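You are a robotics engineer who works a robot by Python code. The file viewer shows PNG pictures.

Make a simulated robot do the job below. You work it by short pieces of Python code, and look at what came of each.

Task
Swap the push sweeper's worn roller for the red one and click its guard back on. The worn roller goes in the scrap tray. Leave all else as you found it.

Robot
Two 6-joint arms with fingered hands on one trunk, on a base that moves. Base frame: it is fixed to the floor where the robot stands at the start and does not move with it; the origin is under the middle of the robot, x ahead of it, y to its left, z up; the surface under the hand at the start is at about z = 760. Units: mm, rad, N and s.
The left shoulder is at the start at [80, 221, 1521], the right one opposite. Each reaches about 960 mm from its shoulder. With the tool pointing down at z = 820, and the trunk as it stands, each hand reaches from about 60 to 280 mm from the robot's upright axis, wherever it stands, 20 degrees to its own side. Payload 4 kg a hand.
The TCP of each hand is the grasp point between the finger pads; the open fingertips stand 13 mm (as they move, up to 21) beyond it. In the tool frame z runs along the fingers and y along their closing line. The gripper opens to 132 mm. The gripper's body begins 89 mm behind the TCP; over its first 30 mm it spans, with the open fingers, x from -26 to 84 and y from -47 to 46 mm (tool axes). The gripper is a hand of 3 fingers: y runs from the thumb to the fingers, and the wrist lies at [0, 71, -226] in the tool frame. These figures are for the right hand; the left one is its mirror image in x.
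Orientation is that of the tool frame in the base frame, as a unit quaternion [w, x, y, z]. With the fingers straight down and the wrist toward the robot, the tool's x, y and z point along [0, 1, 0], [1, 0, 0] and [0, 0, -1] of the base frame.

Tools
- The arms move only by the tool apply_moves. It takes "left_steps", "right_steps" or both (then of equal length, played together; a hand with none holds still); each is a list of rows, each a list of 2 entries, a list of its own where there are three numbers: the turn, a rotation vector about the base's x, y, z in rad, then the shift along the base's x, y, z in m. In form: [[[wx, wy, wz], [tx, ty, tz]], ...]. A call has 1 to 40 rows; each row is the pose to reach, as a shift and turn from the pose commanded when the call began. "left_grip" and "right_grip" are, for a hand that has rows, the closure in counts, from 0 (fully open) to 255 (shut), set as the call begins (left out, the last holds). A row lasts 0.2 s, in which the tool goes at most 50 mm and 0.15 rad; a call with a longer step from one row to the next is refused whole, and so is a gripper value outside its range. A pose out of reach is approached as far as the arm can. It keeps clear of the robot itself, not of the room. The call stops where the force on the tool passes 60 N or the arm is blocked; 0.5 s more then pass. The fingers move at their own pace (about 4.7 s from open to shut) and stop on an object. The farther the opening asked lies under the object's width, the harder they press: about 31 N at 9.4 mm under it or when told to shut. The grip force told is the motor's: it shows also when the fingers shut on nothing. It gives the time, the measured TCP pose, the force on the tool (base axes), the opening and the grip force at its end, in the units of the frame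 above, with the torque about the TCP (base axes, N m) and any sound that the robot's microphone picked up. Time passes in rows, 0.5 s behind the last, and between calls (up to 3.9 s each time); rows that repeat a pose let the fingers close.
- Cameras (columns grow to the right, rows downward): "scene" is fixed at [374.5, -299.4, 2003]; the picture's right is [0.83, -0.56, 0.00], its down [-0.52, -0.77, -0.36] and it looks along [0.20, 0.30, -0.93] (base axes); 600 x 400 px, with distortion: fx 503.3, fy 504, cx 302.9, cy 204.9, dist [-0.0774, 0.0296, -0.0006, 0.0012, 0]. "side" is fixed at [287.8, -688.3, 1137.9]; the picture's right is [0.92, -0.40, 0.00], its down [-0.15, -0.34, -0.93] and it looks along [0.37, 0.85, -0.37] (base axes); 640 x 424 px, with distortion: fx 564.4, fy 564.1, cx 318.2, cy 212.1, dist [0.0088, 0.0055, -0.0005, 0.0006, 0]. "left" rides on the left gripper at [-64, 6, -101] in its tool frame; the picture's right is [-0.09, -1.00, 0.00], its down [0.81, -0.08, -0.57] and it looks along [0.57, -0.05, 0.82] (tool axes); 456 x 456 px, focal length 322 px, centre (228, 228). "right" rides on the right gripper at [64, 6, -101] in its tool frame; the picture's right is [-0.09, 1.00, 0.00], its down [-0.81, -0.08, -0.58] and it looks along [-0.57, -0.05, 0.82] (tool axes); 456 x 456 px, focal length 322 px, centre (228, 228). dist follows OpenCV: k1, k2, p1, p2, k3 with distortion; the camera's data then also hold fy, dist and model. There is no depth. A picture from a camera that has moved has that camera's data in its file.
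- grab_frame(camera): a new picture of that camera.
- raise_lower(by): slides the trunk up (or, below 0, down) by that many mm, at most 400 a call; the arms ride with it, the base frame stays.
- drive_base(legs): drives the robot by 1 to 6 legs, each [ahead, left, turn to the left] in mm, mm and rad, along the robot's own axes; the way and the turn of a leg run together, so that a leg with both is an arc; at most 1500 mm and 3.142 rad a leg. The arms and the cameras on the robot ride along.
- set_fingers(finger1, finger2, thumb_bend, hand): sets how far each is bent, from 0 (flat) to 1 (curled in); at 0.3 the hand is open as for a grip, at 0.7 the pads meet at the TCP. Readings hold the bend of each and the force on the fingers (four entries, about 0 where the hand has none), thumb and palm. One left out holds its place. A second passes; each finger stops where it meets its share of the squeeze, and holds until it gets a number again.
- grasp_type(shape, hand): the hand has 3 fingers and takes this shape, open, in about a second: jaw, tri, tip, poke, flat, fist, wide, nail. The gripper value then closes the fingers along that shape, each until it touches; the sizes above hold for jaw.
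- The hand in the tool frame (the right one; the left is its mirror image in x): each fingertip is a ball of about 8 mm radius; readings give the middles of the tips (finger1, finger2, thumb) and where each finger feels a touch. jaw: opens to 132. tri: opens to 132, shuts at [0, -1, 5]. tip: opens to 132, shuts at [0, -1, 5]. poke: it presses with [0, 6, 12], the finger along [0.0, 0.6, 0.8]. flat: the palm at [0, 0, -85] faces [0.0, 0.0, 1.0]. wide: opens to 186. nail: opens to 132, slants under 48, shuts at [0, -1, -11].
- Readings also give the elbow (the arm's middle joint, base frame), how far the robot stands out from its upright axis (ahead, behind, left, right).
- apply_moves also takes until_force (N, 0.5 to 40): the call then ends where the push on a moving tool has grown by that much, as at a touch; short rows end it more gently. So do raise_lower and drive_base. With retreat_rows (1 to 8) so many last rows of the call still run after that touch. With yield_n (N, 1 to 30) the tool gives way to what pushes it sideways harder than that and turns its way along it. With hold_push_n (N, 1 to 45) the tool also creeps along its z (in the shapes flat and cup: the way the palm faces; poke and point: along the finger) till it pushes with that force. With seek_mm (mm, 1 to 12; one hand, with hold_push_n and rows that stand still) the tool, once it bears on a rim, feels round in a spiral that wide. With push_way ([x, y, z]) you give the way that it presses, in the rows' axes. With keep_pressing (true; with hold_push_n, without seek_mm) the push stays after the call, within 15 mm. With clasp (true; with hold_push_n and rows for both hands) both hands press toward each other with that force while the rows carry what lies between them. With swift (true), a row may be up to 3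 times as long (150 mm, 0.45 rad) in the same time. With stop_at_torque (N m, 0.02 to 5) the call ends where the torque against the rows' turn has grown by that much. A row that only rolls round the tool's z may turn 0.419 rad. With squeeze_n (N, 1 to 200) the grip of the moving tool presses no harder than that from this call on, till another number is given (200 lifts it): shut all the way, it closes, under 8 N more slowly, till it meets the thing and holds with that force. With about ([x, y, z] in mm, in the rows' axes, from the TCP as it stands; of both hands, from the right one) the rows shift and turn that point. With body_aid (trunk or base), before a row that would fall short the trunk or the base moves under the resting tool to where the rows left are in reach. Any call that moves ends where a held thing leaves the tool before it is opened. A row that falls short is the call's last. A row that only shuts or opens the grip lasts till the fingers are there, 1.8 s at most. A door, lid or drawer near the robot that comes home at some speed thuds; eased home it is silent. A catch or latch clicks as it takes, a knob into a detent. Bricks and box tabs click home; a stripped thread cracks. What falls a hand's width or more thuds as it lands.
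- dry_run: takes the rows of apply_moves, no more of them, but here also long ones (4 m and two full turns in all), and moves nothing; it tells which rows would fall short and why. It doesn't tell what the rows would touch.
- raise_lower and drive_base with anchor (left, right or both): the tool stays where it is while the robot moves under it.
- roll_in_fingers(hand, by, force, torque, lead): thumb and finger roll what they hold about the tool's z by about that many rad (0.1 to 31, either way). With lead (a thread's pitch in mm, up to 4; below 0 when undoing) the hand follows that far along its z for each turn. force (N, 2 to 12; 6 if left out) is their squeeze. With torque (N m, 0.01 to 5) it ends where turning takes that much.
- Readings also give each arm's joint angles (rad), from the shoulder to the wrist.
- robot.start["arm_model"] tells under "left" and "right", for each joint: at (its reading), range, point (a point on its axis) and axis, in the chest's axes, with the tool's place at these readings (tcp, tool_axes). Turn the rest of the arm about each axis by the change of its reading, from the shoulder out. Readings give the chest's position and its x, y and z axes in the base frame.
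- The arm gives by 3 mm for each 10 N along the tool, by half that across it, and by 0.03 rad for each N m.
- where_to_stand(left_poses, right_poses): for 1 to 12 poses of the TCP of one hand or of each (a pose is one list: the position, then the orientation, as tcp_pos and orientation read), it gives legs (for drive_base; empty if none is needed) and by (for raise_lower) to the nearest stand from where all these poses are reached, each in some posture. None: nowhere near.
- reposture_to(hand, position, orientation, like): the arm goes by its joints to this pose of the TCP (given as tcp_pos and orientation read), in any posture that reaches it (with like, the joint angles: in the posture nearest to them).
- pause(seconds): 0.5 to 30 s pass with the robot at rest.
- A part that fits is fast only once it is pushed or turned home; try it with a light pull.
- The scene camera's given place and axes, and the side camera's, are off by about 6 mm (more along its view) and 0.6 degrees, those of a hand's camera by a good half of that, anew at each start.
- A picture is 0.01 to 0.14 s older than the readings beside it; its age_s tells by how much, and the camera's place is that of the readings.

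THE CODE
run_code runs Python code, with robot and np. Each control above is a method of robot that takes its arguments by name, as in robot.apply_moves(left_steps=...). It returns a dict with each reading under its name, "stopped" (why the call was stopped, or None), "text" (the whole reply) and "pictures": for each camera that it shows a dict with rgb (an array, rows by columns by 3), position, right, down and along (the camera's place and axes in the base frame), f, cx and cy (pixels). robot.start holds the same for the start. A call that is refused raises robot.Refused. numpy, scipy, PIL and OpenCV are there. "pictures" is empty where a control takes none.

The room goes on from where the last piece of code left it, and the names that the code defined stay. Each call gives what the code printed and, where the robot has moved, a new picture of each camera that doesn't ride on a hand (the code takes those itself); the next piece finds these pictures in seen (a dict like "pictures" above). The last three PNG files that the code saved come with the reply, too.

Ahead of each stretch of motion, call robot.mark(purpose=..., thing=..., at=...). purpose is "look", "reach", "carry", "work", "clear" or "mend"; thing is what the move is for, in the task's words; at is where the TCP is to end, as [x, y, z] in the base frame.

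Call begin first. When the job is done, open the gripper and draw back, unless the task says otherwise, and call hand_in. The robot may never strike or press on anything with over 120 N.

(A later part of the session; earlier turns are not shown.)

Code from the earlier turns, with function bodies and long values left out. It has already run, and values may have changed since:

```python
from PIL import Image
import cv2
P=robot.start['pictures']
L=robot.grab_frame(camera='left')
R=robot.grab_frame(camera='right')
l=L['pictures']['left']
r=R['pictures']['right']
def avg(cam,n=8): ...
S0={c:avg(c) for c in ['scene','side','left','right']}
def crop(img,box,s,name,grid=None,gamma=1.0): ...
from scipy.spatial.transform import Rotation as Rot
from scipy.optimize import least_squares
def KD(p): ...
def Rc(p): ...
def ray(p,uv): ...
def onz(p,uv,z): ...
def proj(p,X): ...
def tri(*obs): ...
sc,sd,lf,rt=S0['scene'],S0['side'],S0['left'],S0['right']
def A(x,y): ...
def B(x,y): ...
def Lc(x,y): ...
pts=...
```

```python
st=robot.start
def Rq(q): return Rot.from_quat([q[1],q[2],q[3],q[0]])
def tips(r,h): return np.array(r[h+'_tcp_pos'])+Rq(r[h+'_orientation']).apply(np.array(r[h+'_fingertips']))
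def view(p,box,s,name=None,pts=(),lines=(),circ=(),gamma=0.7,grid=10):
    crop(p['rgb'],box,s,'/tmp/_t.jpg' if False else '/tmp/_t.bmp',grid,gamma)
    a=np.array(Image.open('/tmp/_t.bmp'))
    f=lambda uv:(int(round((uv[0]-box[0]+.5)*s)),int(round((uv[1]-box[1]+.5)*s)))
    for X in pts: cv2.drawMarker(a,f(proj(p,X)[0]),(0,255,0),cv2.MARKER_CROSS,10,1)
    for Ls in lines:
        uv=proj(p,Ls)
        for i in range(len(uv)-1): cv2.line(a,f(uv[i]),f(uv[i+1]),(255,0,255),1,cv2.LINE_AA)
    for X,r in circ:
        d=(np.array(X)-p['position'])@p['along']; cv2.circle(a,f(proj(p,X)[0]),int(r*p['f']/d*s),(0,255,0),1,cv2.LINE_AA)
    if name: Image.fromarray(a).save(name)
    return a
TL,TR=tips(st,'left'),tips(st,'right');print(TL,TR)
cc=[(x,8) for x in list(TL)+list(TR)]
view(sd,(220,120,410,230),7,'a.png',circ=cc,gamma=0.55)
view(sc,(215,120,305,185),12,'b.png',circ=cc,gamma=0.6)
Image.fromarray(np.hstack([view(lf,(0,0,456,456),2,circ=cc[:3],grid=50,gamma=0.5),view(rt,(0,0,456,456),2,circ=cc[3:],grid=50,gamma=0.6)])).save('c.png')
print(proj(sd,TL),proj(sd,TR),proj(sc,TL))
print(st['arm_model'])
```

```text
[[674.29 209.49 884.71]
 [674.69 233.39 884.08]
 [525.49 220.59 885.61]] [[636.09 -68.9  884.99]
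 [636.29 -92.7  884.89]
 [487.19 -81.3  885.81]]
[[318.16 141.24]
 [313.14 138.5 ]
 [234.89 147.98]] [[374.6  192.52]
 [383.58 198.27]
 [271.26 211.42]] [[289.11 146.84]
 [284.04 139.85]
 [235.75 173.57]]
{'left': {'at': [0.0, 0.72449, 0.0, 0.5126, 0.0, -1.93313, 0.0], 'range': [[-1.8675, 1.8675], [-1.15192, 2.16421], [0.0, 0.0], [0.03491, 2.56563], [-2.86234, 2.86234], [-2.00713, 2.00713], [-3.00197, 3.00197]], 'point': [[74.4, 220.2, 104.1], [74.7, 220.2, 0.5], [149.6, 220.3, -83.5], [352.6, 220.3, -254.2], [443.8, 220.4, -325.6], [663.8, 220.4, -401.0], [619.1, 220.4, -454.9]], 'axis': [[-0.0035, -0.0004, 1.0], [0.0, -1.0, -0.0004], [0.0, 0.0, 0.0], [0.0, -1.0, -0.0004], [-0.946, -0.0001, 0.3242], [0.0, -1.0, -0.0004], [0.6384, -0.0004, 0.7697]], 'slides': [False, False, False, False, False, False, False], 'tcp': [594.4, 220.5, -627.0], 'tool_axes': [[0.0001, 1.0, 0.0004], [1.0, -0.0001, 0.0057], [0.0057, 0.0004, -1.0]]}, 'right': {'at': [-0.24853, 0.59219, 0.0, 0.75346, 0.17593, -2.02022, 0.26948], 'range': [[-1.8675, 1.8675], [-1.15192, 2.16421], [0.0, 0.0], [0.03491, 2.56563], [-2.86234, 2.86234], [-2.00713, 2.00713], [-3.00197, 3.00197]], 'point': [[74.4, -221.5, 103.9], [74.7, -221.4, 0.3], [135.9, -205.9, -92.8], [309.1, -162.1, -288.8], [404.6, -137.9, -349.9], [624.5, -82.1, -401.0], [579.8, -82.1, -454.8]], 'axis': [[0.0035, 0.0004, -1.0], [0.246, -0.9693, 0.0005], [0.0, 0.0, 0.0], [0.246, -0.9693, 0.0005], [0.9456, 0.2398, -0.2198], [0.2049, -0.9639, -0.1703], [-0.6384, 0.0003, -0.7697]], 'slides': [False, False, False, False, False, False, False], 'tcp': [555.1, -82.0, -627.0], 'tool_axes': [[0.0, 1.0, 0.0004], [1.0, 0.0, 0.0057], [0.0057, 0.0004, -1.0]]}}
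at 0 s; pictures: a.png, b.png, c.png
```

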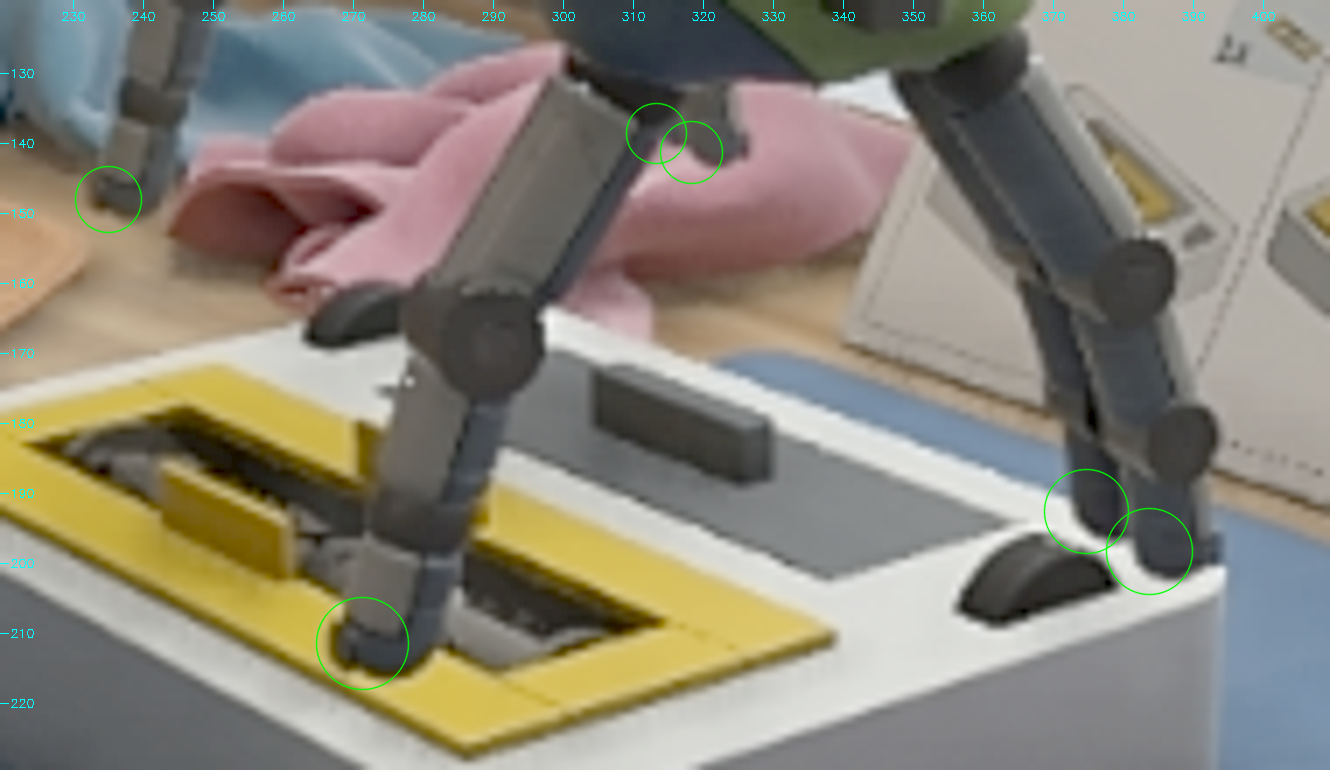

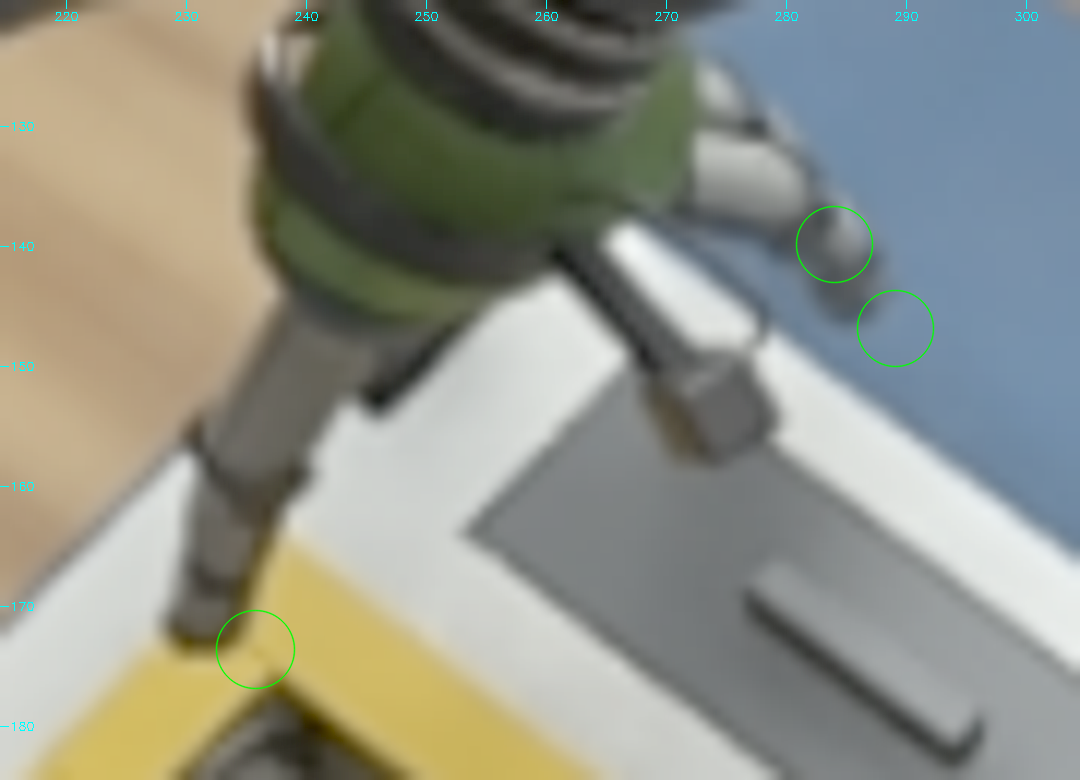

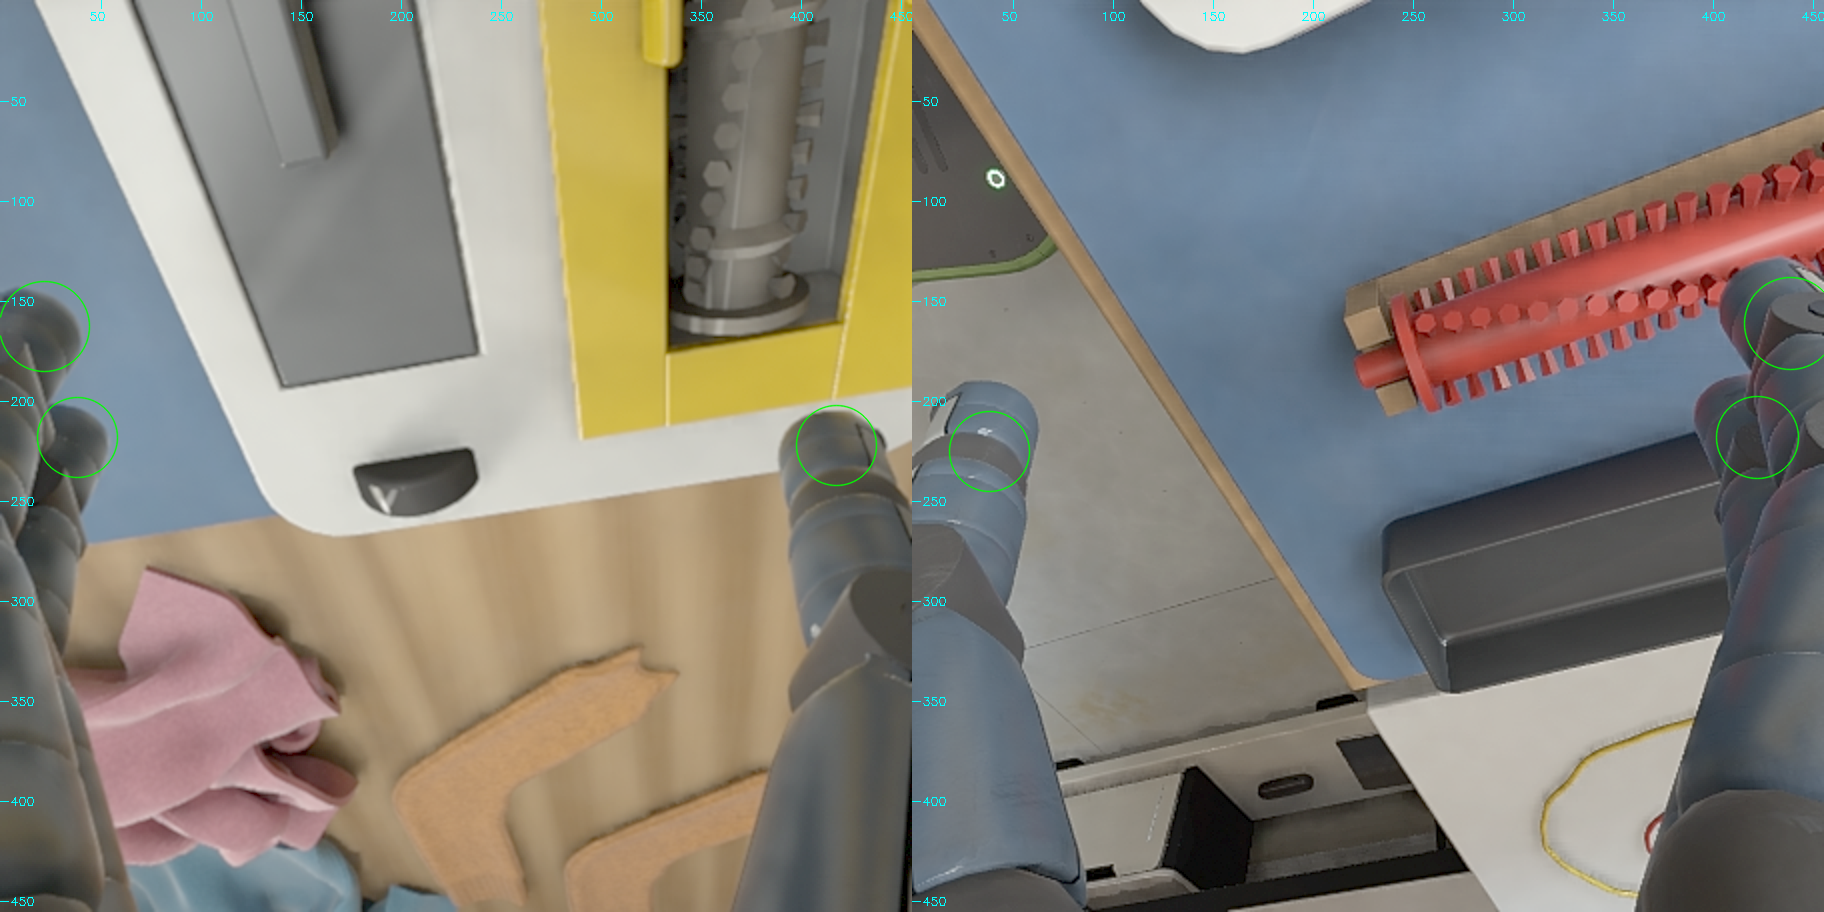

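```python
for c in S0: S0[c]['cam']=c
def corr(p,d):
    q=dict(p); R0=Rc(p); U,_,Vt=np.linalg.svd(R0); R0=U@Vt
    q['position']=np.array(p['position'])+R0.T@d[:3]
    R=Rot.from_rotvec(d[3:]).as_matrix()@R0
    q['right'],q['down'],q['along']=R; return q
CAMS=['scene','side','left','right']
def C8(x,y): return (320+x/8-.5,210+y/8-.5)
def R5(x,y): return (200+x/5-.5,40+y/5-.5)
def S6(x,y): return (300+x/6-.5,195+y/6-.5)
def L4(x,y): return (228+x/4-.5,y/4-.5)
par=dict(cx=545,cy=137,th=0.29,zg=824,ga=50,gb=121,wa=23,wb=94,tl=22,tz=842,tt=4,zb=820,b0=75,b1=133,bl=87,
  rx=560,ry=-135,rth=0.29,rz=790,rw=20,ri=6,rd=12,zm=763,rl=215)
def SW(m,u,v,z): c,s=np.cos(m['th']),np.sin(m['th']); return np.array([m['cx']+c*u-s*v,m['cy']+s*u+c*v,z])
def CR(m,u,v,z): c,s=np.cos(m['rth']),np.sin(m['rth']); return np.array([m['rx']+c*u-s*v,m['ry']+s*u+c*v,z])
OBS=[]
def ob(f,*l,sg=0.5):
    for p,uv in l: OBS.append((f,p,np.array(uv),sg*(1.6 if p['cam'] in('left','right') else 1)))
ob(lambda m:SW(m,-m['ga'],m['gb'],m['zg']),*pts['g near-left'])
ob(lambda m:SW(m,-m['ga'],-m['gb'],m['zg']),*pts['g near-right'])
ob(lambda m:SW(m,m['ga'],m['gb'],m['zg']),(sd,B(425,131)),(lf,L4(250,880)))
ob(lambda m:SW(m,m['ga'],-m['gb'],m['zg']),(sd,B(958,362)))
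ob(lambda m:SW(m,-m['wa'],m['wb'],m['zg']),*pts['w near-left'][:2],(lf,L4(773,648)))
ob(lambda m:SW(m,m['wa'],m['wb'],m['zg']),*pts['w far-left'][:2],(lf,L4(421,709)))
ob(lambda m:SW(m,-m['wa'],m['gb'],m['zg']),(lf,L4(753,800)))
ob(lambda m:SW(m,m['wa'],m['gb'],m['zg']),(lf,L4(421,853)))
ob(lambda m:SW(m,-m['wa'],-m['wb'],m['zg']),*pts['w near-right'])
ob(lambda m:SW(m,m['wa'],-m['wb'],m['zg']),*pts['w far-right'])
ob(lambda m:SW(m,m['b0'],-m['bl'],m['zb']),*pts['bin near-right'])
ob(lambda m:SW(m,m['b1'],-m['bl'],m['zb']),*pts['bin far-right'])
ob(lambda m:SW(m,m['b0'],m['bl'],m['zb']),*pts['bin near-left'])
ob(lambda m:SW(m,m['b1'],m['bl'],m['zb']),(lf,Lc(282,390)))
ob(lambda m:SW(m,-m['wa']-m['tt'],-m['tl'],m['zg']),(sd,B(480,318)))
ob(lambda m:SW(m,-m['wa']-m['tt'],m['tl'],m['zg']),(sd,B(379,267)))
ob(lambda m:SW(m,-m['wa']-m['tt'],-m['tl'],m['tz']),(sd,B(478,265)))
ob(lambda m:SW(m,-m['wa']-m['tt'],m['tl'],m['tz']),(sd,B(377,217)))
ob(lambda m:SW(m,m['wa']+m['tt']/2,m['tl'],m['tz']),(lf,L4(412,135)),sg=1)
ob(lambda m:SW(m,m['wa'],m['tl'],m['tz']),(sd,B(543,180)))
# cradle
ob(lambda m:CR(m,0,m['rw'],m['rz']),(sd,C8(90,492)),(rt,R5(80,592)),(sc,S6(96,513)))
ob(lambda m:CR(m,0,-m['rw'],m['rz']),(sd,C8(258,588)),(rt,R5(190,843)),(sc,S6(169,577)))
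ob(lambda m:CR(m,m['rd'],-m['rw'],m['rz']),(sd,C8(318,558)),(rt,R5(265,818)),(sc,S6(190,553)))
ob(lambda m:CR(m,m['rd'],m['rw'],m['rz']),(sd,C8(147,470)),(rt,R5(168,565)))
ob(lambda m:CR(m,0,-m['ri'],m['rz']),(sd,C8(207,555)),(rt,R5(158,772)))
ob(lambda m:CR(m,0,m['ri'],m['rz']),(rt,R5(115,675)))
ob(lambda m:CR(m,0,m['rw'],m['zm']),(sd,C8(90,640)),(rt,R5(88,522)))
ob(lambda m:CR(m,0,-m['rw'],m['zm']),(sd,C8(255,740)))
ob(lambda m:CR(m,m['rl'],-m['rw'],m['zm']),(sd,C8(1136,347)))
ob(lambda m:CR(m,m['rl'],-m['rw'],m['rz']),(sd,C8(1151,210)),(sc,S6(492,176)))
for X,p,uv,sg in [(TR[2],sd,(275,209.5),1),(TR[1],sd,(386.7,196.2),1),(TR[0],sd,(377.7,190.5),1),(TL[2],sd,(237.5,145.8),1),(TL[2],sc,(231.6,170.7),.8),(TL[0],sc,(285,143.6),.8),
  (TL[0],lf,(17,166),3),(TL[1],lf,(33,222),3),(TL[2],lf,(414,228),3),(TR[0],rt,(427,151),3),(TR[1],rt,(411,207),3),(TR[2],rt,(37,213),3)]:
    ob(lambda m,X=X:X,(p,uv),sg=sg)
def solve(verbose=True):
    global par,DC
    keys=list(par)
    def res(x):
        m=dict(zip(keys,x[24:])); r=[]; cache={}
        for i,c in enumerate(CAMS):
            d=x[6*i:6*i+6]; k=1 if i<2 else .55
            r+=list(d[:3]/(np.array([4,4,7])*k))+list(d[3:]/(0.007*k))
        for f,p,uv,sg in OBS:
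            if id(p) not in cache: i=CAMS.index(p['cam']); cache[id(p)]=corr(p,x[6*i:6*i+6])
            r+=list((proj(cache[id(p)],f(m))[0]-uv)/sg)
        return np.array(r)
    s=least_squares(res,np.r_[np.zeros(24),[par[k] for k in keys]],loss='soft_l1',f_scale=2,x_scale='jac')
    par=dict(zip(keys,s.x[24:])); DC={c:s.x[6*i:6*i+6] for i,c in enumerate(CAMS)}
    cov=np.linalg.pinv(s.jac.T@s.jac); e=np.sqrt(np.diag(cov))[24:]
    if verbose:
        print({k:(round(float(par[k]),3 if 'th' in k else 1),round(float(x),3 if 'th' in k else 1)) for k,x in zip(keys,e)})
        for c in CAMS: print(c,DC[c][:3],np.degrees(DC[c][3:]))
        rr=s.fun[24:].reshape(-1,2); print('rms',np.sqrt((rr**2).mean()),[(i,OBS[i][1]['cam'],rr[i]) for i in range(len(rr)) if abs(rr[i]).max()>2])
solve()
def cp(p): return corr(p,DC[p['cam']])
```

```text
{'cx': (544.1, 0.7), 'cy': (130.4, 0.9), 'th': (0.287, 0.003), 'zg': (824.8, 0.9), 'ga': (49.6, 0.4), 'gb': (120.8, 0.6), 'wa': (23.5, 0.2), 'wb': (96.4, 0.5), 'tl': (24.2, 0.5), 'tz': (840.2, 1.0), 'tt': (5.8, 0.6), 'zb': (820.1, 1.1), 'b0': (75.4, 0.6), 'b1': (134.7, 0.9), 'bl': (88.7, 0.5), 'rx': (559.6, 0.7), 'ry': (-120.3, 0.9), 'rth': (0.285, 0.005), 'rz': (797.7, 0.9), 'rw': (20.0, 0.2), 'ri': (7.9, 0.4), 'rd': (11.9, 0.4), 'zm': (770.4, 1.1), 'rl': (220.7, 1.4)}
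scene [ 1.02  0.82 -2.62] [ 0.27 -0.4  -0.13]
side [-2.01  0.04  0.05] [0.2  0.17 0.12]
left [ 1.56 -2.17  0.47] [-0.09  0.07  0.02]
right [ 1.97  3.62 -2.52] [ 0.02 -0.07  0.05]
rms 0.6007448046857865 []
at 0 s; pictures: none, as the robot has not moved
```

```python
def rect(p,z,ur,vr,s,F=None,gamma=0.7,grid=20):
    F=F or (lambda u,v,z:SW(par,u,v,z))
    us=ur[1]-np.arange(int((ur[1]-ur[0])*s))/s; vs=vr[1]-np.arange(int((vr[1]-vr[0])*s))/s
    V,U=np.meshgrid(vs,us); X=F(U.ravel(),V.ravel(),np.full(U.size,z)).T
    q=cp(p);uv=proj(q,X); uv[((X-q['position'])@q['along'])<5]=-10
    uv=uv.reshape(*U.shape,2).astype(np.float32)
    a=cv2.remap(p['rgb'],uv[...,0],uv[...,1],cv2.INTER_CUBIC); a=np.ascontiguousarray((255*(a/255.)**gamma).astype(np.uint8))
    for u in range(int(np.ceil(ur[0]/grid))*grid,ur[1],grid):
        Y=int((ur[1]-u)*s); cv2.line(a,(0,Y),(8,Y),(0,255,255)); cv2.putText(a,str(u),(10,Y+4),0,.4,(0,255,255))
        for v in range(int(np.ceil(vr[0]/grid))*grid,vr[1],grid): cv2.circle(a,(int((vr[1]-v)*s),Y),1,(0,255,255),-1)
    for v in range(int(np.ceil(vr[0]/grid))*grid,vr[1],grid):
        Xp=int((vr[1]-v)*s); cv2.line(a,(Xp,0),(Xp,8),(0,255,255)); cv2.putText(a,str(v),(Xp-12,20),0,.4,(0,255,255))
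    return a
Image.fromarray(rect(sd,820,(-90,180),(-180,180),3)).save('a.png')
Image.fromarray(rect(sc,800,(-160,420),(-560,420),1.3,grid=40)).save('b.png')
AM=st['arm_model']
def fk(h,q,r=None,dz=0):
    r=r or st; m=AM[h]; R=np.eye(3); t=np.zeros(3); P=[]
    for a,p,ax,qq in zip(m['at'],m['point'],m['axis'],q):
        p=np.array(p);ax=np.array(ax); P.append(R@p+t)
        if np.linalg.norm(ax)<.5: continue
        Ri=Rot.from_rotvec(ax/np.linalg.norm(ax)*(qq-a)).as_matrix(); t=t+R@(p-Ri@p); R=R@Ri
    Cx=np.array(r['chest axes']).T; c=np.array(r['chest position'])+[0,0,dz]
    return c+Cx@(R@np.array(m['tcp'])+t), Cx@R@np.array(m['tool_axes']).T, np.array([c+Cx@p for p in P])
R0=Rot.from_matrix(np.array([[0,1,0],[1,0,0],[0,0,-1.]]).T)
def Rd(yaw): return Rot.from_rotvec([0,0,yaw])*R0
def ik(h,pos,R,q0,r=None,dz=0,lim=False):
    idx=[0,1,3,4,5,6]
    def f(x):
        q=np.zeros(7);q[idx]=x;p,Rm,_=fk(h,q,r,dz)
        return np.r_[(p-pos)/200,(Rot.from_matrix(Rm)*R.inv()).as_rotvec()]
    s=least_squares(f,np.array(q0)[idx]); q=np.zeros(7);q[idx]=s.x
    rg=np.array(AM[h]['range'])[idx]; mg=np.minimum(s.x-rg[:,0],rg[:,1]-s.x).min()
    return q,round(float(np.linalg.norm(s.fun)),3),round(float(mg),2)
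th=par['th']
print(fk('left',st['left_joint angles'])[0])
for dz in (0,60,-100):
  print('dz',dz)
  for n,h,p,y in [('guard','left',SW(par,0,0,845),th),('guard up','left',SW(par,0,0,920),th),('guard aside','left',SW(par,20,260,920),th),('hold','right',SW(par,60,-130,835),th),('roller','right',SW(par,0,0,810),th),('roller up','right',SW(par,0,0,900),th),
    ('red-','right',CR(par,110,0,805),th-np.pi/2),('red+','right',CR(par,110,0,805),th+np.pi/2),('red- up','right',CR(par,110,0,890),th-np.pi/2),('red+ up','right',CR(par,110,0,890),th+np.pi/2),('tray-','right',CR(par,110,-140,810),th-np.pi/2),('tray+','right',CR(par,110,-140,810),th+np.pi/2)]:
    print(n,p,*ik(h,p,Rd(y),st[h+'_joint angles'],dz=dz))
```

```text
[597.05 221.55 890.74]
dz 0
guard [544.09 130.37 845.  ] [-0.13  0.54  0.    0.7   0.28 -1.88  0.42] 0.0 0.13
guard up [544.09 130.37 920.  ] [-0.13  0.45  0.    1.08  0.32 -2.16  0.51] 0.0 -0.15
guard aside [489.56 385.37 920.  ] [ 0.37  0.37  0.    1.21 -0.07 -2.27 -0.1 ] 0.0 -0.26
hold [638.49  22.71 835.  ] [-0.4   0.85  0.    0.21  0.07 -1.51  0.09] 0.338 0.18
roller [544.09 130.37 810.  ] [-0.61  0.8   0.    0.21  0.21 -1.47  0.25] 0.305 0.18
roller up [544.09 130.37 900.  ] [-0.61  0.91  0.    0.21  0.21 -1.7   0.29] 0.126 0.18
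red- [665.15 -89.39 805.  ] [-0.12  0.77  0.    0.21  0.76 -1.09  0.99] 0.22 0.18
red+ [665.15 -89.39 805.  ] [-0.33  0.76  0.    0.21 -0.8  -1.03 -1.08] 0.196 0.18
red- up [665.15 -89.39 890.  ] [-0.11  0.88  0.    0.21  0.71 -1.3   1.11] 0.034 0.18
red+ up [665.15 -89.39 890.  ] [-0.34  0.88  0.    0.21 -0.75 -1.23 -1.21] 0.006 0.18
tray- [ 704.51 -223.74  810.  ] [ 0.1   0.79  0.    0.21  0.67 -1.16  0.86] 0.32 0.18
tray+ [ 704.51 -223.74  810.  ] [-0.09  0.77  0.    0.21 -0.87 -0.89 -1.22] 0.215 0.18
dz 60
guard [544.09 130.37 845.  ] [-0.13  0.7   0.    0.21  0.27 -1.52  0.32] 0.066 0.18
guard up [544.09 130.37 920.  ] [-0.13  0.51  0.    0.8   0.29 -1.95  0.44] 0.0 0.06
guard aside [489.56 385.37 920.  ] [ 0.37  0.41  0.    0.96 -0.06 -2.07 -0.09] 0.0 -0.06
hold [638.49  22.71 835.  ] [-0.4   0.77  0.    0.21  0.07 -1.36  0.08] 0.471 0.18
roller [544.09 130.37 810.  ] [-0.61  0.73  0.    0.21  0.21 -1.32  0.23] 0.448 0.18
roller up [544.09 130.37 900.  ] [-0.61  0.84  0.    0.21  0.21 -1.55  0.26] 0.24 0.18
red- [665.15 -89.39 805.  ] [-0.13  0.69  0.    0.21  0.8  -0.96  0.91] 0.379 0.18
red+ [665.15 -89.39 805.  ] [-0.31  0.69  0.    0.21 -0.86 -0.9  -0.98] 0.357 0.18
red- up [665.15 -89.39 890.  ] [-0.11  0.8   0.    0.21  0.74 -1.15  1.03] 0.161 0.18
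red+ up [665.15 -89.39 890.  ] [-0.33  0.79  0.    0.21 -0.78 -1.09 -1.12] 0.136 0.18
tray- [ 704.51 -223.74  810.  ] [ 0.09  0.72  0.    0.21  0.7  -1.03  0.79] 0.472 0.18
tray+ [ 704.51 -223.74  810.  ] [-0.08  0.7   0.    0.21 -0.95 -0.78 -1.11] 0.38 0.18
dz -100
guard [544.09 130.37 845.  ] [-0.13  0.44  0.    1.17  0.34 -2.23  0.54] 0.0 -0.22
guard up [544.09 130.37 920.  ] [-0.13  0.45  0.    1.37  0.41 -2.43  0.65] 0.0 -0.42
guard aside [489.56 385.37 920.  ] [ 0.37  0.38  0.    1.48 -0.09 -2.55 -0.14] 0.0 -0.55
hold [638.49  22.71 835.  ] [-0.4   0.97  0.    0.21  0.07 -1.76  0.1 ] 0.156 0.18
roller [544.09 130.37 810.  ] [-0.61  0.93  0.    0.21  0.21 -1.73  0.29] 0.108 0.18
roller up [544.09 130.37 900.  ] [-0.61  0.89  0.    0.53  0.23 -2.08  0.37] 0.0 -0.07
red- [665.15 -89.39 805.  ] [-0.1   0.9   0.    0.21  0.71 -1.33  1.13] 0.005 0.18
red+ [665.15 -89.39 805.  ] [-0.34  1.02  0.   -0.06 -0.78 -1.15 -1.12] 0.0 -0.09
red- up [665.15 -89.39 890.  ] [-0.1   0.68  0.    0.89  0.69 -1.69  1.43] 0.0 0.32
red+ up [665.15 -89.39 890.  ] [-0.34  0.65  0.    0.95 -0.7  -1.63 -1.55] 0.0 0.38
tray- [ 704.51 -223.74  810.  ] [ 0.11  0.92  0.    0.21  0.64 -1.39  0.97] 0.113 0.18
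tray+ [ 704.51 -223.74  810.  ] [-0.11  0.84  0.    0.35 -0.76 -1.17 -1.45] 0.0 0.31
at 0 s; pictures: a.png, b.png
```

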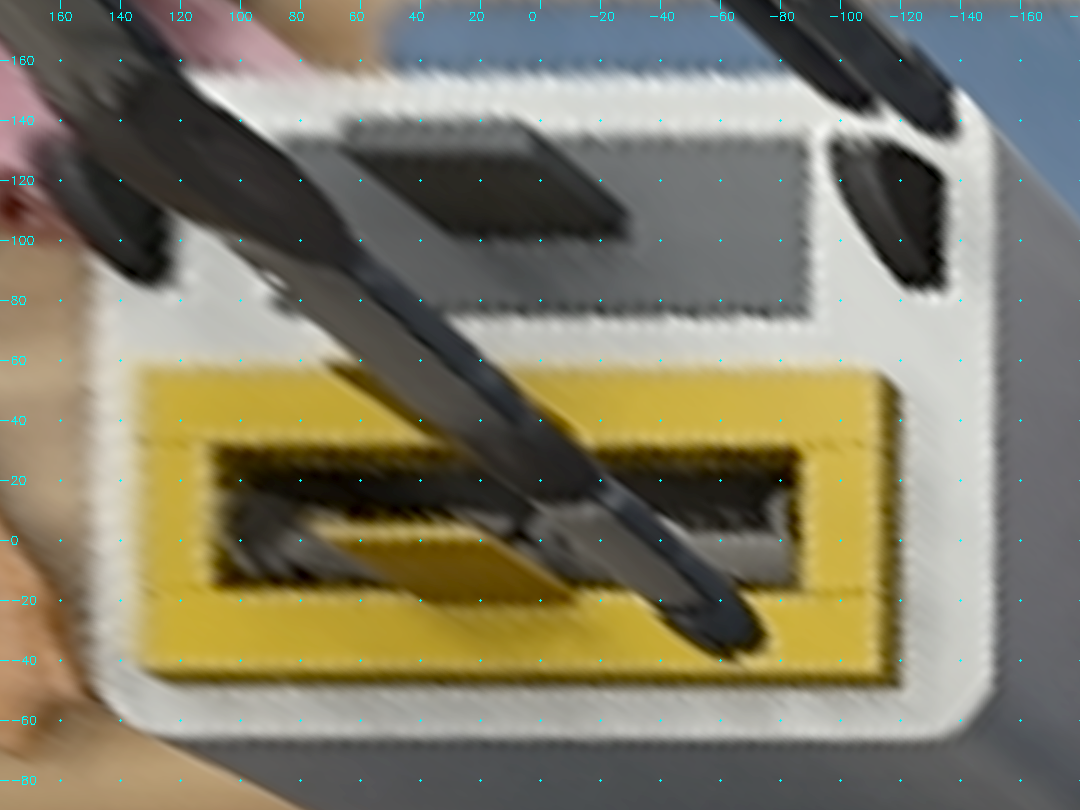

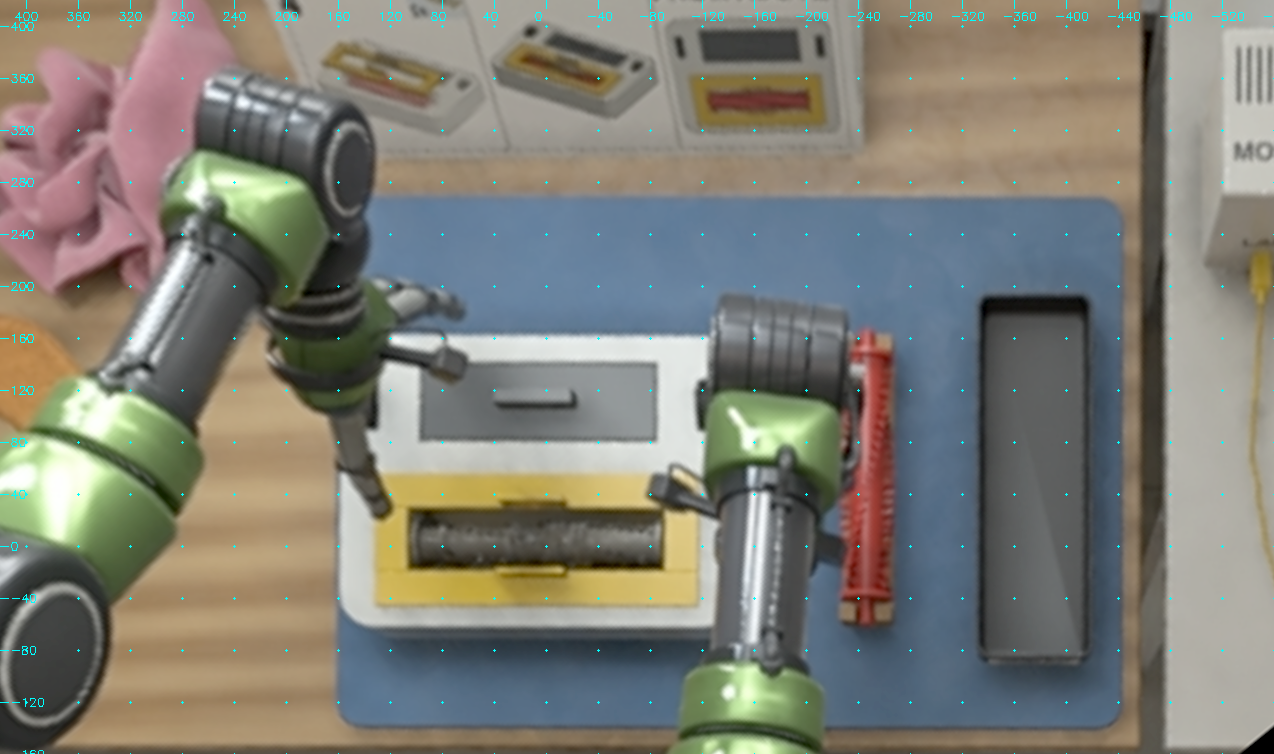

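```python
def ikpath(h,p,y,dz,n=4,R=None):
    q=np.array(st[h+'_joint angles'])
    for a in np.linspace(0,1,n+1)[1:]:
        q[3]=max(q[3],0.6)
        q,e,mg=ik(h,p,Rd(y*a) if (R is None or a<1) else R,q,dz=dz)
    return q,e,mg
for dz in (0,-50,-100,-150,-200):
  print('dz',dz)
  for n,h,p,y in [('guard flip-','left',SW(par,0,0,845),th-np.pi),('guard aside','left',SW(par,40,260,900),th-0.8),('hold+90','right',SW(par,60,-120,835),th+np.pi/2),('hold+180','right',SW(par,20,-138,835),th+np.pi),('roller','right',SW(par,0,0,810),th+np.pi),('roller up','right',SW(par,0,0,880),th+np.pi),
    ('red+','right',CR(par,110,0,805),th+np.pi/2),('red+ up','right',CR(par,110,0,890),th+np.pi/2),('tray+','right',SW(par,50,-376,800),th+np.pi/2)]:
    print('  ',n,p,*ikpath(h,p,y,dz))
def quat(R): x,y,z,w=R.as_quat(); return [w,x,y,z]
print(robot.where_to_stand(right_poses=[list(SW(par,0,0,810))+quat(Rd(th+np.pi)),list(CR(par,110,0,805))+quat(Rd(th+np.pi/2)),list(SW(par,50,-376,800))+quat(Rd(th+np.pi/2))])['text'])
```

```text
dz 0
   guard flip- [544.09 130.37 845.  ] [-0.27  0.11  0.    1.34 -0.46 -0.88 -2.39] 0.0 0.61
   guard aside [508.74 391.04 900.  ] [ 0.27  0.37  0.    1.15 -0.52 -1.99 -0.88] 0.0 0.01
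   hold+90 [635.65  32.3  835.  ] [-0.53  0.81  0.    0.21 -0.72 -1.18 -0.99] 0.194 0.18
   hold+180 [602.4   3.7 835. ] [-0.42  0.39  0.    0.91 -0.15 -0.61 -2.92] 0.0 0.09
   roller [544.09 130.37 810.  ] [-0.7   0.53  0.    0.59 -0.53 -0.53 -2.36] 0.0 0.56
   roller up [544.09 130.37 880.  ] [-0.7   0.4   0.    1.03 -0.36 -0.81 -2.57] 0.0 0.43
   red+ [665.15 -89.39 805.  ] [-0.33  0.76  0.    0.21 -0.8  -1.03 -1.08] 0.196 0.18
   red+ up [665.15 -89.39 890.  ] [-0.34  0.88  0.    0.21 -0.75 -1.23 -1.21] 0.006 0.18
   tray+ [ 698.64 -216.03  800.  ] [-0.1   0.76  0.    0.21 -0.88 -0.89 -1.2 ] 0.226 0.18
dz -50
   guard flip- [544.09 130.37 845.  ] [-0.27  0.08  0.    1.51 -0.41 -1.02 -2.47] 0.0 0.53
   guard aside [508.74 391.04 900.  ] [ 0.27  0.35  0.    1.31 -0.56 -2.13 -0.97] 0.0 -0.12
   hold+90 [635.65  32.3  835.  ] [-0.53  0.88  0.    0.21 -0.7  -1.3  -1.05] 0.089 0.18
   hold+180 [602.4   3.7 835. ] [-0.42  0.34  0.    1.14 -0.12 -0.79 -2.95] 0.0 0.05
   roller [544.09 130.37 810.  ] [-0.7   0.43  0.    0.93 -0.39 -0.74 -2.53] 0.0 0.47
   roller up [544.09 130.37 880.  ] [-0.69  0.38  0.    1.22 -0.32 -0.96 -2.64] 0.0 0.36
   red+ [665.15 -89.39 805.  ] [-0.33  0.83  0.    0.21 -0.77 -1.15 -1.16] 0.079 0.18
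   red+ up [665.15 -89.39 890.  ] [-0.34  0.68  0.    0.74 -0.7  -1.49 -1.44] 0.0 0.52
   tray+ [ 698.64 -216.03  800.  ] [-0.11  0.82  0.    0.21 -0.83 -1.   -1.29] 0.104 0.18
dz -100
   guard flip- [544.09 130.37 845.  ] [-0.27  0.08  0.    1.66 -0.38 -1.15 -2.53] 0.0 0.47
   guard aside [508.74 391.04 900.  ] [ 0.27  0.36  0.    1.45 -0.62 -2.24 -1.07] 0.0 -0.24
   hold+90 [635.65  32.3  835.  ] [-0.54  0.9   0.    0.3  -0.68 -1.45 -1.15] 0.0 0.27
   hold+180 [602.4   3.7 835. ] [-0.42  0.32  0.    1.31 -0.11 -0.94 -2.98] 0.0 0.03
   roller [544.09 130.37 810.  ] [-0.69  0.38  0.    1.15 -0.33 -0.9  -2.61] 0.0 0.39
   roller up [544.09 130.37 880.  ] [-0.69  0.37  0.    1.37 -0.29 -1.1  -2.69] 0.0 0.31
   red+ [665.15 -89.39 805.  ] [-0.34  0.77  0.    0.48 -0.72 -1.35 -1.32] 0.0 0.44
   red+ up [665.15 -89.39 890.  ] [-0.34  0.65  0.    0.95 -0.7  -1.63 -1.55] 0.0 0.38
   tray+ [ 698.64 -216.03  800.  ] [-0.12  0.86  0.    0.28 -0.77 -1.14 -1.4 ] 0.0 0.25
dz -150
   guard flip- [544.09 130.37 845.  ] [-0.27  0.1   0.    1.79 -0.36 -1.29 -2.59] 0.0 0.42
   guard aside [508.74 391.04 900.  ] [ 0.27  0.39  0.    1.56 -0.69 -2.35 -1.18] 0.0 -0.34
   hold+90 [635.65  32.3  835.  ] [-0.54  0.76  0.    0.73 -0.68 -1.67 -1.33] 0.0 0.34
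   hold+180 [602.4   3.7 835. ] [-0.42  0.33  0.    1.45 -0.1  -1.09 -2.99] 0.0 0.01
   roller [544.09 130.37 810.  ] [-0.69  0.37  0.    1.31 -0.3  -1.05 -2.67] 0.0 0.33
   roller up [544.09 130.37 880.  ] [-0.69  0.39  0.    1.49 -0.27 -1.23 -2.73] 0.0 0.27
   red+ [665.15 -89.39 805.  ] [-0.34  0.67  0.    0.81 -0.7  -1.53 -1.47] 0.0 0.47
   red+ up [665.15 -89.39 890.  ] [-0.34  0.64  0.    1.1  -0.71 -1.74 -1.65] 0.0 0.27
   tray+ [ 698.64 -216.03  800.  ] [-0.12  0.69  0.    0.76 -0.7  -1.37 -1.62] 0.0 0.64
dz -200
   guard flip- [544.09 130.37 845.  ] [-0.27  0.13  0.    1.89 -0.35 -1.42 -2.64] 0.0 0.36
   guard aside [508.74 391.04 900.  ] [ 0.27  0.43  0.    1.64 -0.78 -2.45 -1.3 ] 0.0 -0.44
   hold+90 [635.65  32.3  835.  ] [-0.54  0.74  0.    0.92 -0.69 -1.8  -1.43] 0.0 0.21
   hold+180 [602.4   3.7 835. ] [-0.42  0.35  0.    1.57 -0.09 -1.22 -3.01] 0.0 -0.01
   roller [544.09 130.37 810.  ] [-0.69  0.38  0.    1.44 -0.28 -1.18 -2.71] 0.0 0.29
   roller up [544.09 130.37 880.  ] [-0.69  0.43  0.    1.58 -0.26 -1.36 -2.77] 0.0 0.24
   red+ [665.15 -89.39 805.  ] [-0.34  0.64  0.    1.   -0.7  -1.66 -1.58] 0.0 0.35
   red+ up [665.15 -89.39 890.  ] [-0.34  0.67  0.    1.21 -0.73 -1.84 -1.73] 0.0 0.17
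   tray+ [ 698.64 -216.03  800.  ] [-0.12  0.66  0.    0.96 -0.69 -1.5  -1.73] 0.0 0.51
legs: [[75.0, 0.0, 0.0]]
by: -300.0
at 0 s; pictures: scene, side
```

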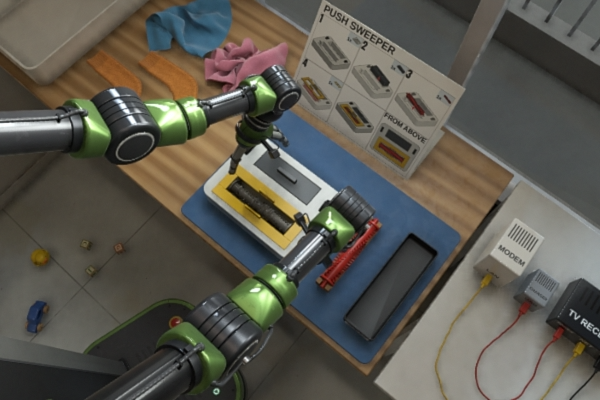

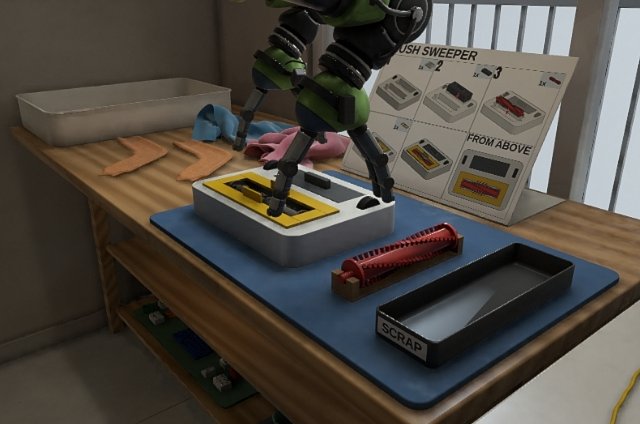

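```python
from scipy.interpolate import PchipInterpolator, CubicSpline
last=st
CMD={h:(np.array(st[h+'_tcp_pos']),Rq(st[h+'_orientation'])) for h in('left','right')}
def meas(h,r=None): r=r or last; return np.array(r[h+'_tcp_pos']),Rq(r[h+'_orientation'])
def yawof(R,near=0):
    y=R.apply([0,1,0]); a=np.arctan2(y[1],y[0]); return a+2*np.pi*np.round((near-a)/(2*np.pi))
def ease(n,ramp=0.3):
    t=(np.arange(n)+.5)/n; v=np.minimum(1,np.minimum(t,1-t)/ramp); v=np.sin(v*np.pi/2); return np.cumsum(v)/v.sum()
def bez(P,s):
    P=[np.array(p,float) for p in P]
    while len(P)>1: P=[a+(b-a)*s for a,b in zip(P[:-1],P[1:])]
    return P[0]
def seg(start,ctrl,R1,n,turn=None,rs=(0,1)):
    p0,Ra=start
    if turn is None: turn=yawof(R1,yawof(Ra))-yawof(Ra)
    else: turn=yawof(R1,yawof(Ra)+turn)-yawof(Ra)
    rest=((Rot.from_rotvec([0,0,turn])*Ra).inv()*R1).as_rotvec()
    ss=np.linspace(0,1,200); B_=np.array([bez([p0]+list(ctrl),s) for s in ss]); L=np.r_[0,np.cumsum(np.linalg.norm(np.diff(B_,axis=0),axis=1)+1e-9)]
    out=[]
    for s in ease(n):
        k=np.clip((s-rs[0])/(rs[1]-rs[0]),0,1)
        out.append((bez([p0]+list(ctrl),np.interp(s*L[-1],L,ss)),Rot.from_rotvec([0,0,turn*k])*Ra*Rot.from_rotvec(rest*k)))
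    return out
def rows(h,poses):
    p0,Ra=CMD[h]; return [[[float(x) for x in (R*Ra.inv()).as_rotvec()],[float(x) for x in (p-p0)/1000]] for p,R in poses]
def mk(left=None,right=None):
    n=max(len(left or []),len(right or [])); kw={}
    for h,ps in(('left',left),('right',right)):
        if ps: kw[h+'_steps']=rows(h,ps+[ps[-1]]*(n-len(ps)))
    return kw
def toSW(X):
    X=np.array(X,float); c,s=np.cos(par['th']),np.sin(par['th']); dx,dy=X[...,0]-par['cx'],X[...,1]-par['cy']; return np.stack([c*dx+s*dy,-s*dx+c*dy,X[...,2]],-1)
STD=set(st.keys())
def rep(r):
    print('t',r['t'],'stopped:',r['stopped'],{k:v for k,v in r.items() if k not in STD},'chest',r['chest position'])
    for h in('left','right'):
        p,R=meas(h,r); print(h,p,'SW',toSW(p),'yaw-th %.3f'%(yawof(R,np.pi if h=='right' else -np.pi)-par['th']),'z',np.round(R.apply([0,0,1])[:2],4).tolist(),'F',r[h+'_force'],'T',r[h+'_torque'],'w',r[h+'_grip_width'],'gf',r[h+'_gripper_force'],r[h+'_finger forces'],'tips',r[h+'_fingertips'])
    ex=[l for l in r['text'].split('\n') if l.split(':')[0] not in STD]
    if ex: print(ex)
def go(left=None,right=None,**kw):
    global last
    r=robot.apply_moves(**mk(left,right),**kw); last=r
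    for h,ps in(('left',left),('right',right)):
        if ps: CMD[h]=ps[-1] if (not r['stopped'] and 'hold_push_n' not in kw and 'yield_n' not in kw) else (meas(h)[0],ps[-1][1])
    rep(r); return r
def cnt(w): return int(round(255*(1-w/132)))
def check(left=None,right=None,dz=0):
    n=max(len(left or []),len(right or [])); W={}
    for h,ps in(('left',left),('right',right)):
        ps=ps or [CMD[h]]; ps=ps+[ps[-1]]*(n-len(ps)); q=np.array(last[h+'_joint angles']); W[h]=[];ms=[];es=[];pp=CMD[h];mx=[0,0]
        for p,R in ps:
            q,e,mg=ik(h,p,R,q,last,dz); ms.append(mg);es.append(e); J=fk(h,q,last,dz)[2]
            W[h].append(np.vstack([np.linspace(J[3],J[4],4),np.linspace(J[4],J[5],10),np.linspace(J[5],p+R.apply([0,0,-100]),5),[p+R.apply([64 if h=='right' else -64,6,-101])]]))
            mx=np.maximum(mx,[np.linalg.norm(p-pp[0]),(R*pp[1].inv()).magnitude()]);pp=(p,R)
        print(h,'min margin',min(ms),'at',int(np.argmin(ms)),'err',max(es),'max step',np.round(mx,3).tolist(),'q end',q)
    print('arm-arm dist',[int(np.linalg.norm(a[:,None]-b[None],axis=2).min()) for a,b in zip(W['left'],W['right'])])
    if dz==0: print(robot.dry_run(**mk(left,right))['text'])
yH=th+np.pi-0.8
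RH=Rd(yH); holdF=SW(par,20,-142,0); holdP=holdF-RH.apply([0,37,0])
Lp=seg(CMD['left'],[SW(par,0,0,885)],Rd(th-np.pi),26,turn=-2.85)
Rp=[CMD['right']]*9+seg(CMD['right'],[np.r_[holdP[:2],875]],RH,24,turn=2.6)
check(Lp,Rp); print(ikpath('right',np.r_[holdP[:2],838],yH,0))
```

```text
left min margin 0.07 at 4 err 0.0 max step [5.255, 0.14] q end [-0.27  0.09  0.    1.48 -0.42 -0.99 -2.45]
right min margin 0.01 at 0 err 0.0 max step [5.196, 0.14] q end [-0.45  0.54  0.    0.8  -0.67 -1.   -1.91]
arm-arm dist [177, 175, 172, 168, 165, 163, 163, 164, 167, 170, 173, 171, 164, 158, 153, 144, 138, 134, 131, 129, 128, 126, 125, 124, 123, 122, 120, 120, 122, 123, 125, 126, 127]
every row is in reach
left fingertips at the last pose, as now bent (base frame): [[468.0, 121.0, 881.0], [474.0, 98.0, 881.0], [614.0, 151.0, 882.0]]
right fingertips at the last pose, as now bent (base frame): [[563.0, 7.0, 871.0], [574.0, 28.0, 871.0], [698.0, -56.0, 871.0]]
(array([-0.45,  0.63,  0.  ,  0.51, -0.77, -0.86, -1.75]), 0.0, 0.47)
at 0 s; pictures: scene, side
```

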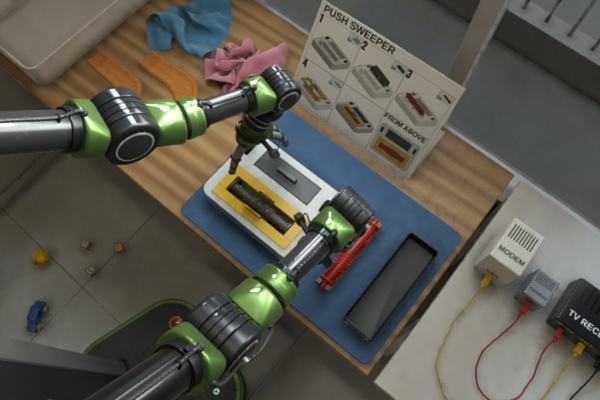

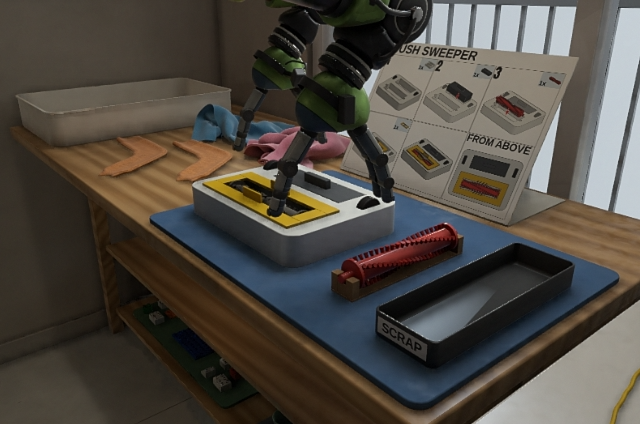

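```python
yH=th+np.pi-1.15
RH=Rd(yH)*Rot.from_rotvec([-0.2,0,0]); print('wrist offs',toSW(SW(par,0,0,0)+RH.apply([0,71,-226])))
def holdpose(h): return SW(par,-5,-139,820+8+h)-RH.apply([0,38,13])
print(holdpose(0),toSW(holdpose(0)+RH.apply([[12,38,13],[-12,38,13],[0,-39,13]])))
Rp=[CMD['right']]*7+seg(CMD['right'],[holdpose(35)],RH,21,turn=2.3)
check(Lp,Rp); print(ikpath('right',holdpose(0),yH,0,R=RH))
```

```text
wrist offs [-10.08  22.53 235.6 ]
[604.61 -34.6  833.19] [[ -15.95 -143.9   828.  ]
 [   5.95 -134.1   828.  ]
 [  25.83 -207.88  812.7 ]]
left min margin 0.07 at 4 err 0.0 max step [5.255, 0.14] q end [-0.27  0.09  0.    1.48 -0.42 -0.99 -2.45]
right min margin 0.01 at 0 err 0.0 max step [4.036, 0.139] q end [-0.38  0.53  0.    0.81 -0.5  -1.22 -1.75]
arm-arm dist [177, 175, 172, 168, 165, 163, 163, 163, 165, 166, 168, 165, 152, 142, 135, 130, 128, 128, 131, 134, 139, 144, 149, 153, 156, 158, 159, 159]
every row is in reach
left fingertips at the last pose, as now bent (base frame): [[468.0, 121.0, 881.0], [474.0, 98.0, 881.0], [614.0, 151.0, 882.0]]
right fingertips at the last pose, as now bent (base frame): [[545.0, 13.0, 879.0], [563.0, 28.0, 879.0], [649.0, -91.0, 850.0]]
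(array([-0.38,  0.62,  0.  ,  0.56, -0.54, -1.07, -1.66]), 0.0, 0.52)
at 0 s; pictures: scene, side
```

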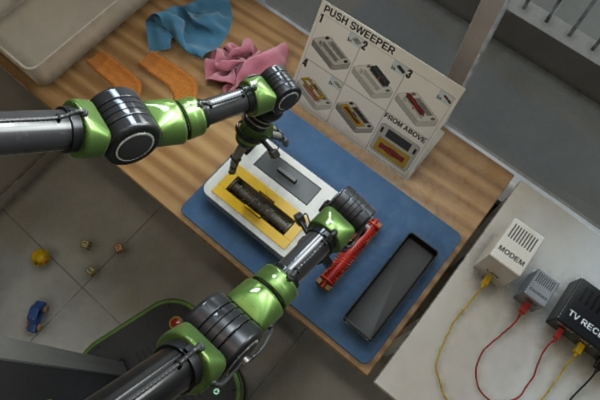

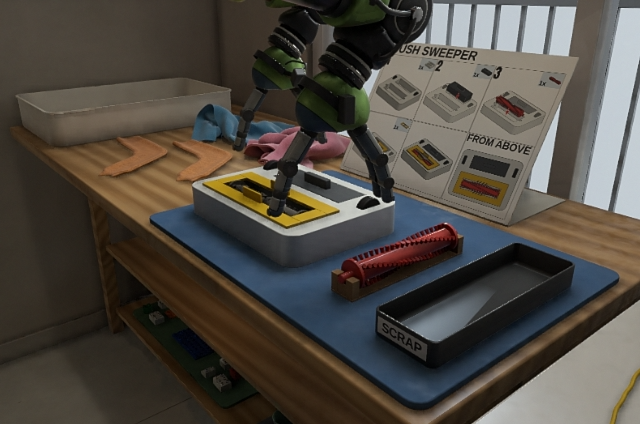

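```python
def holdpose(h): return SW(par,-5,-139,820+8+h)-RH.apply([0,32,13])
Rp=[CMD['right']]*8+seg(CMD['right'],[holdpose(30)],RH,21,turn=2.3)
robot.mark(purpose='reach',thing="the sweeper's guard",at=[float(x) for x in SW(par,0,0,847)])
r=go(Lp,Rp,left_grip=cnt(76),right_grip=cnt(48))
def snap(n=6):
    S={c:avg(c,n) for c in CAMS}
    for c in S: S[c]['cam']=c
    return S
def box(u0,u1,v0,v1,z): return [SW(par,u,v,z) for u,v in[(u0,v0),(u1,v0),(u1,v1),(u0,v1),(u0,v0)]]
def model():
    m=par; return [box(-m['ga'],m['ga'],-m['gb'],m['gb'],m['zg']),box(-m['wa'],m['wa'],-m['wb'],m['wb'],m['zg']),box(m['wa'],m['wa']+m['tt'],-m['tl'],m['tl'],m['tz']),box(-m['wa'],-m['wa']-m['tt'],-m['tl'],m['tl'],m['tz']),box(m['b0'],m['b1'],-m['bl'],m['bl'],m['zb'])]
S1=snap()
view(cp(S1['left']),(0,0,456,456),2.5,'a.png',lines=model(),grid=50,gamma=.8)
view(cp(S1['right']),(0,0,456,456),2.5,'b.png',lines=model(),grid=50,gamma=.8)
_=view(cp(S1['side']),(180,120,410,280),6,'c.png',circ=[(x,8) for h in('left','right') for x in tips(r,h)])
```

```text
t 7.2 stopped: None {"left joints allow a turn about the tool's z of": [0.349, -1.222], "right joints allow a turn about the tool's z of": [0.524, -1.047]} chest [3.8, 0.8, 1520.7]
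left [542.5 131.9 885.9] SW [ -1.09   1.92 885.9 ] yaw-th -3.140 z [-0.0016, 0.0012] F [-0.1, -0.2, -0.7] T [0.0, 0.02, -0.01] w 75.9 gf 0.2 [0.1, 0.0, 0.0, 0.0, 0.1, 0.0] tips [[-11.5, 46.1, 5.9], [11.9, 46.3, 5.6], [0.2, -47.4, 4.0]]
right [598.9 -30.3 865.4] SW [   7.01 -169.61  865.4 ] yaw-th 1.987 z [-0.1292, 0.1497] F [-0.5, 0.1, -0.4] T [0.0, -0.04, -0.03] w 48.1 gf 0.0 [0.0, 0.0, 0.0, 0.1, 0.0, 0.0] tips [[12.6, 32.0, 5.0], [-11.9, 31.3, 5.0], [0.2, -33.0, 3.8]]
["left joints allow a turn about the tool's z of: [0.349, -1.222]", "right joints allow a turn about the tool's z of: [0.524, -1.047]"]
at 7 s; pictures: scene, side, a.png, b.png, c.png
```

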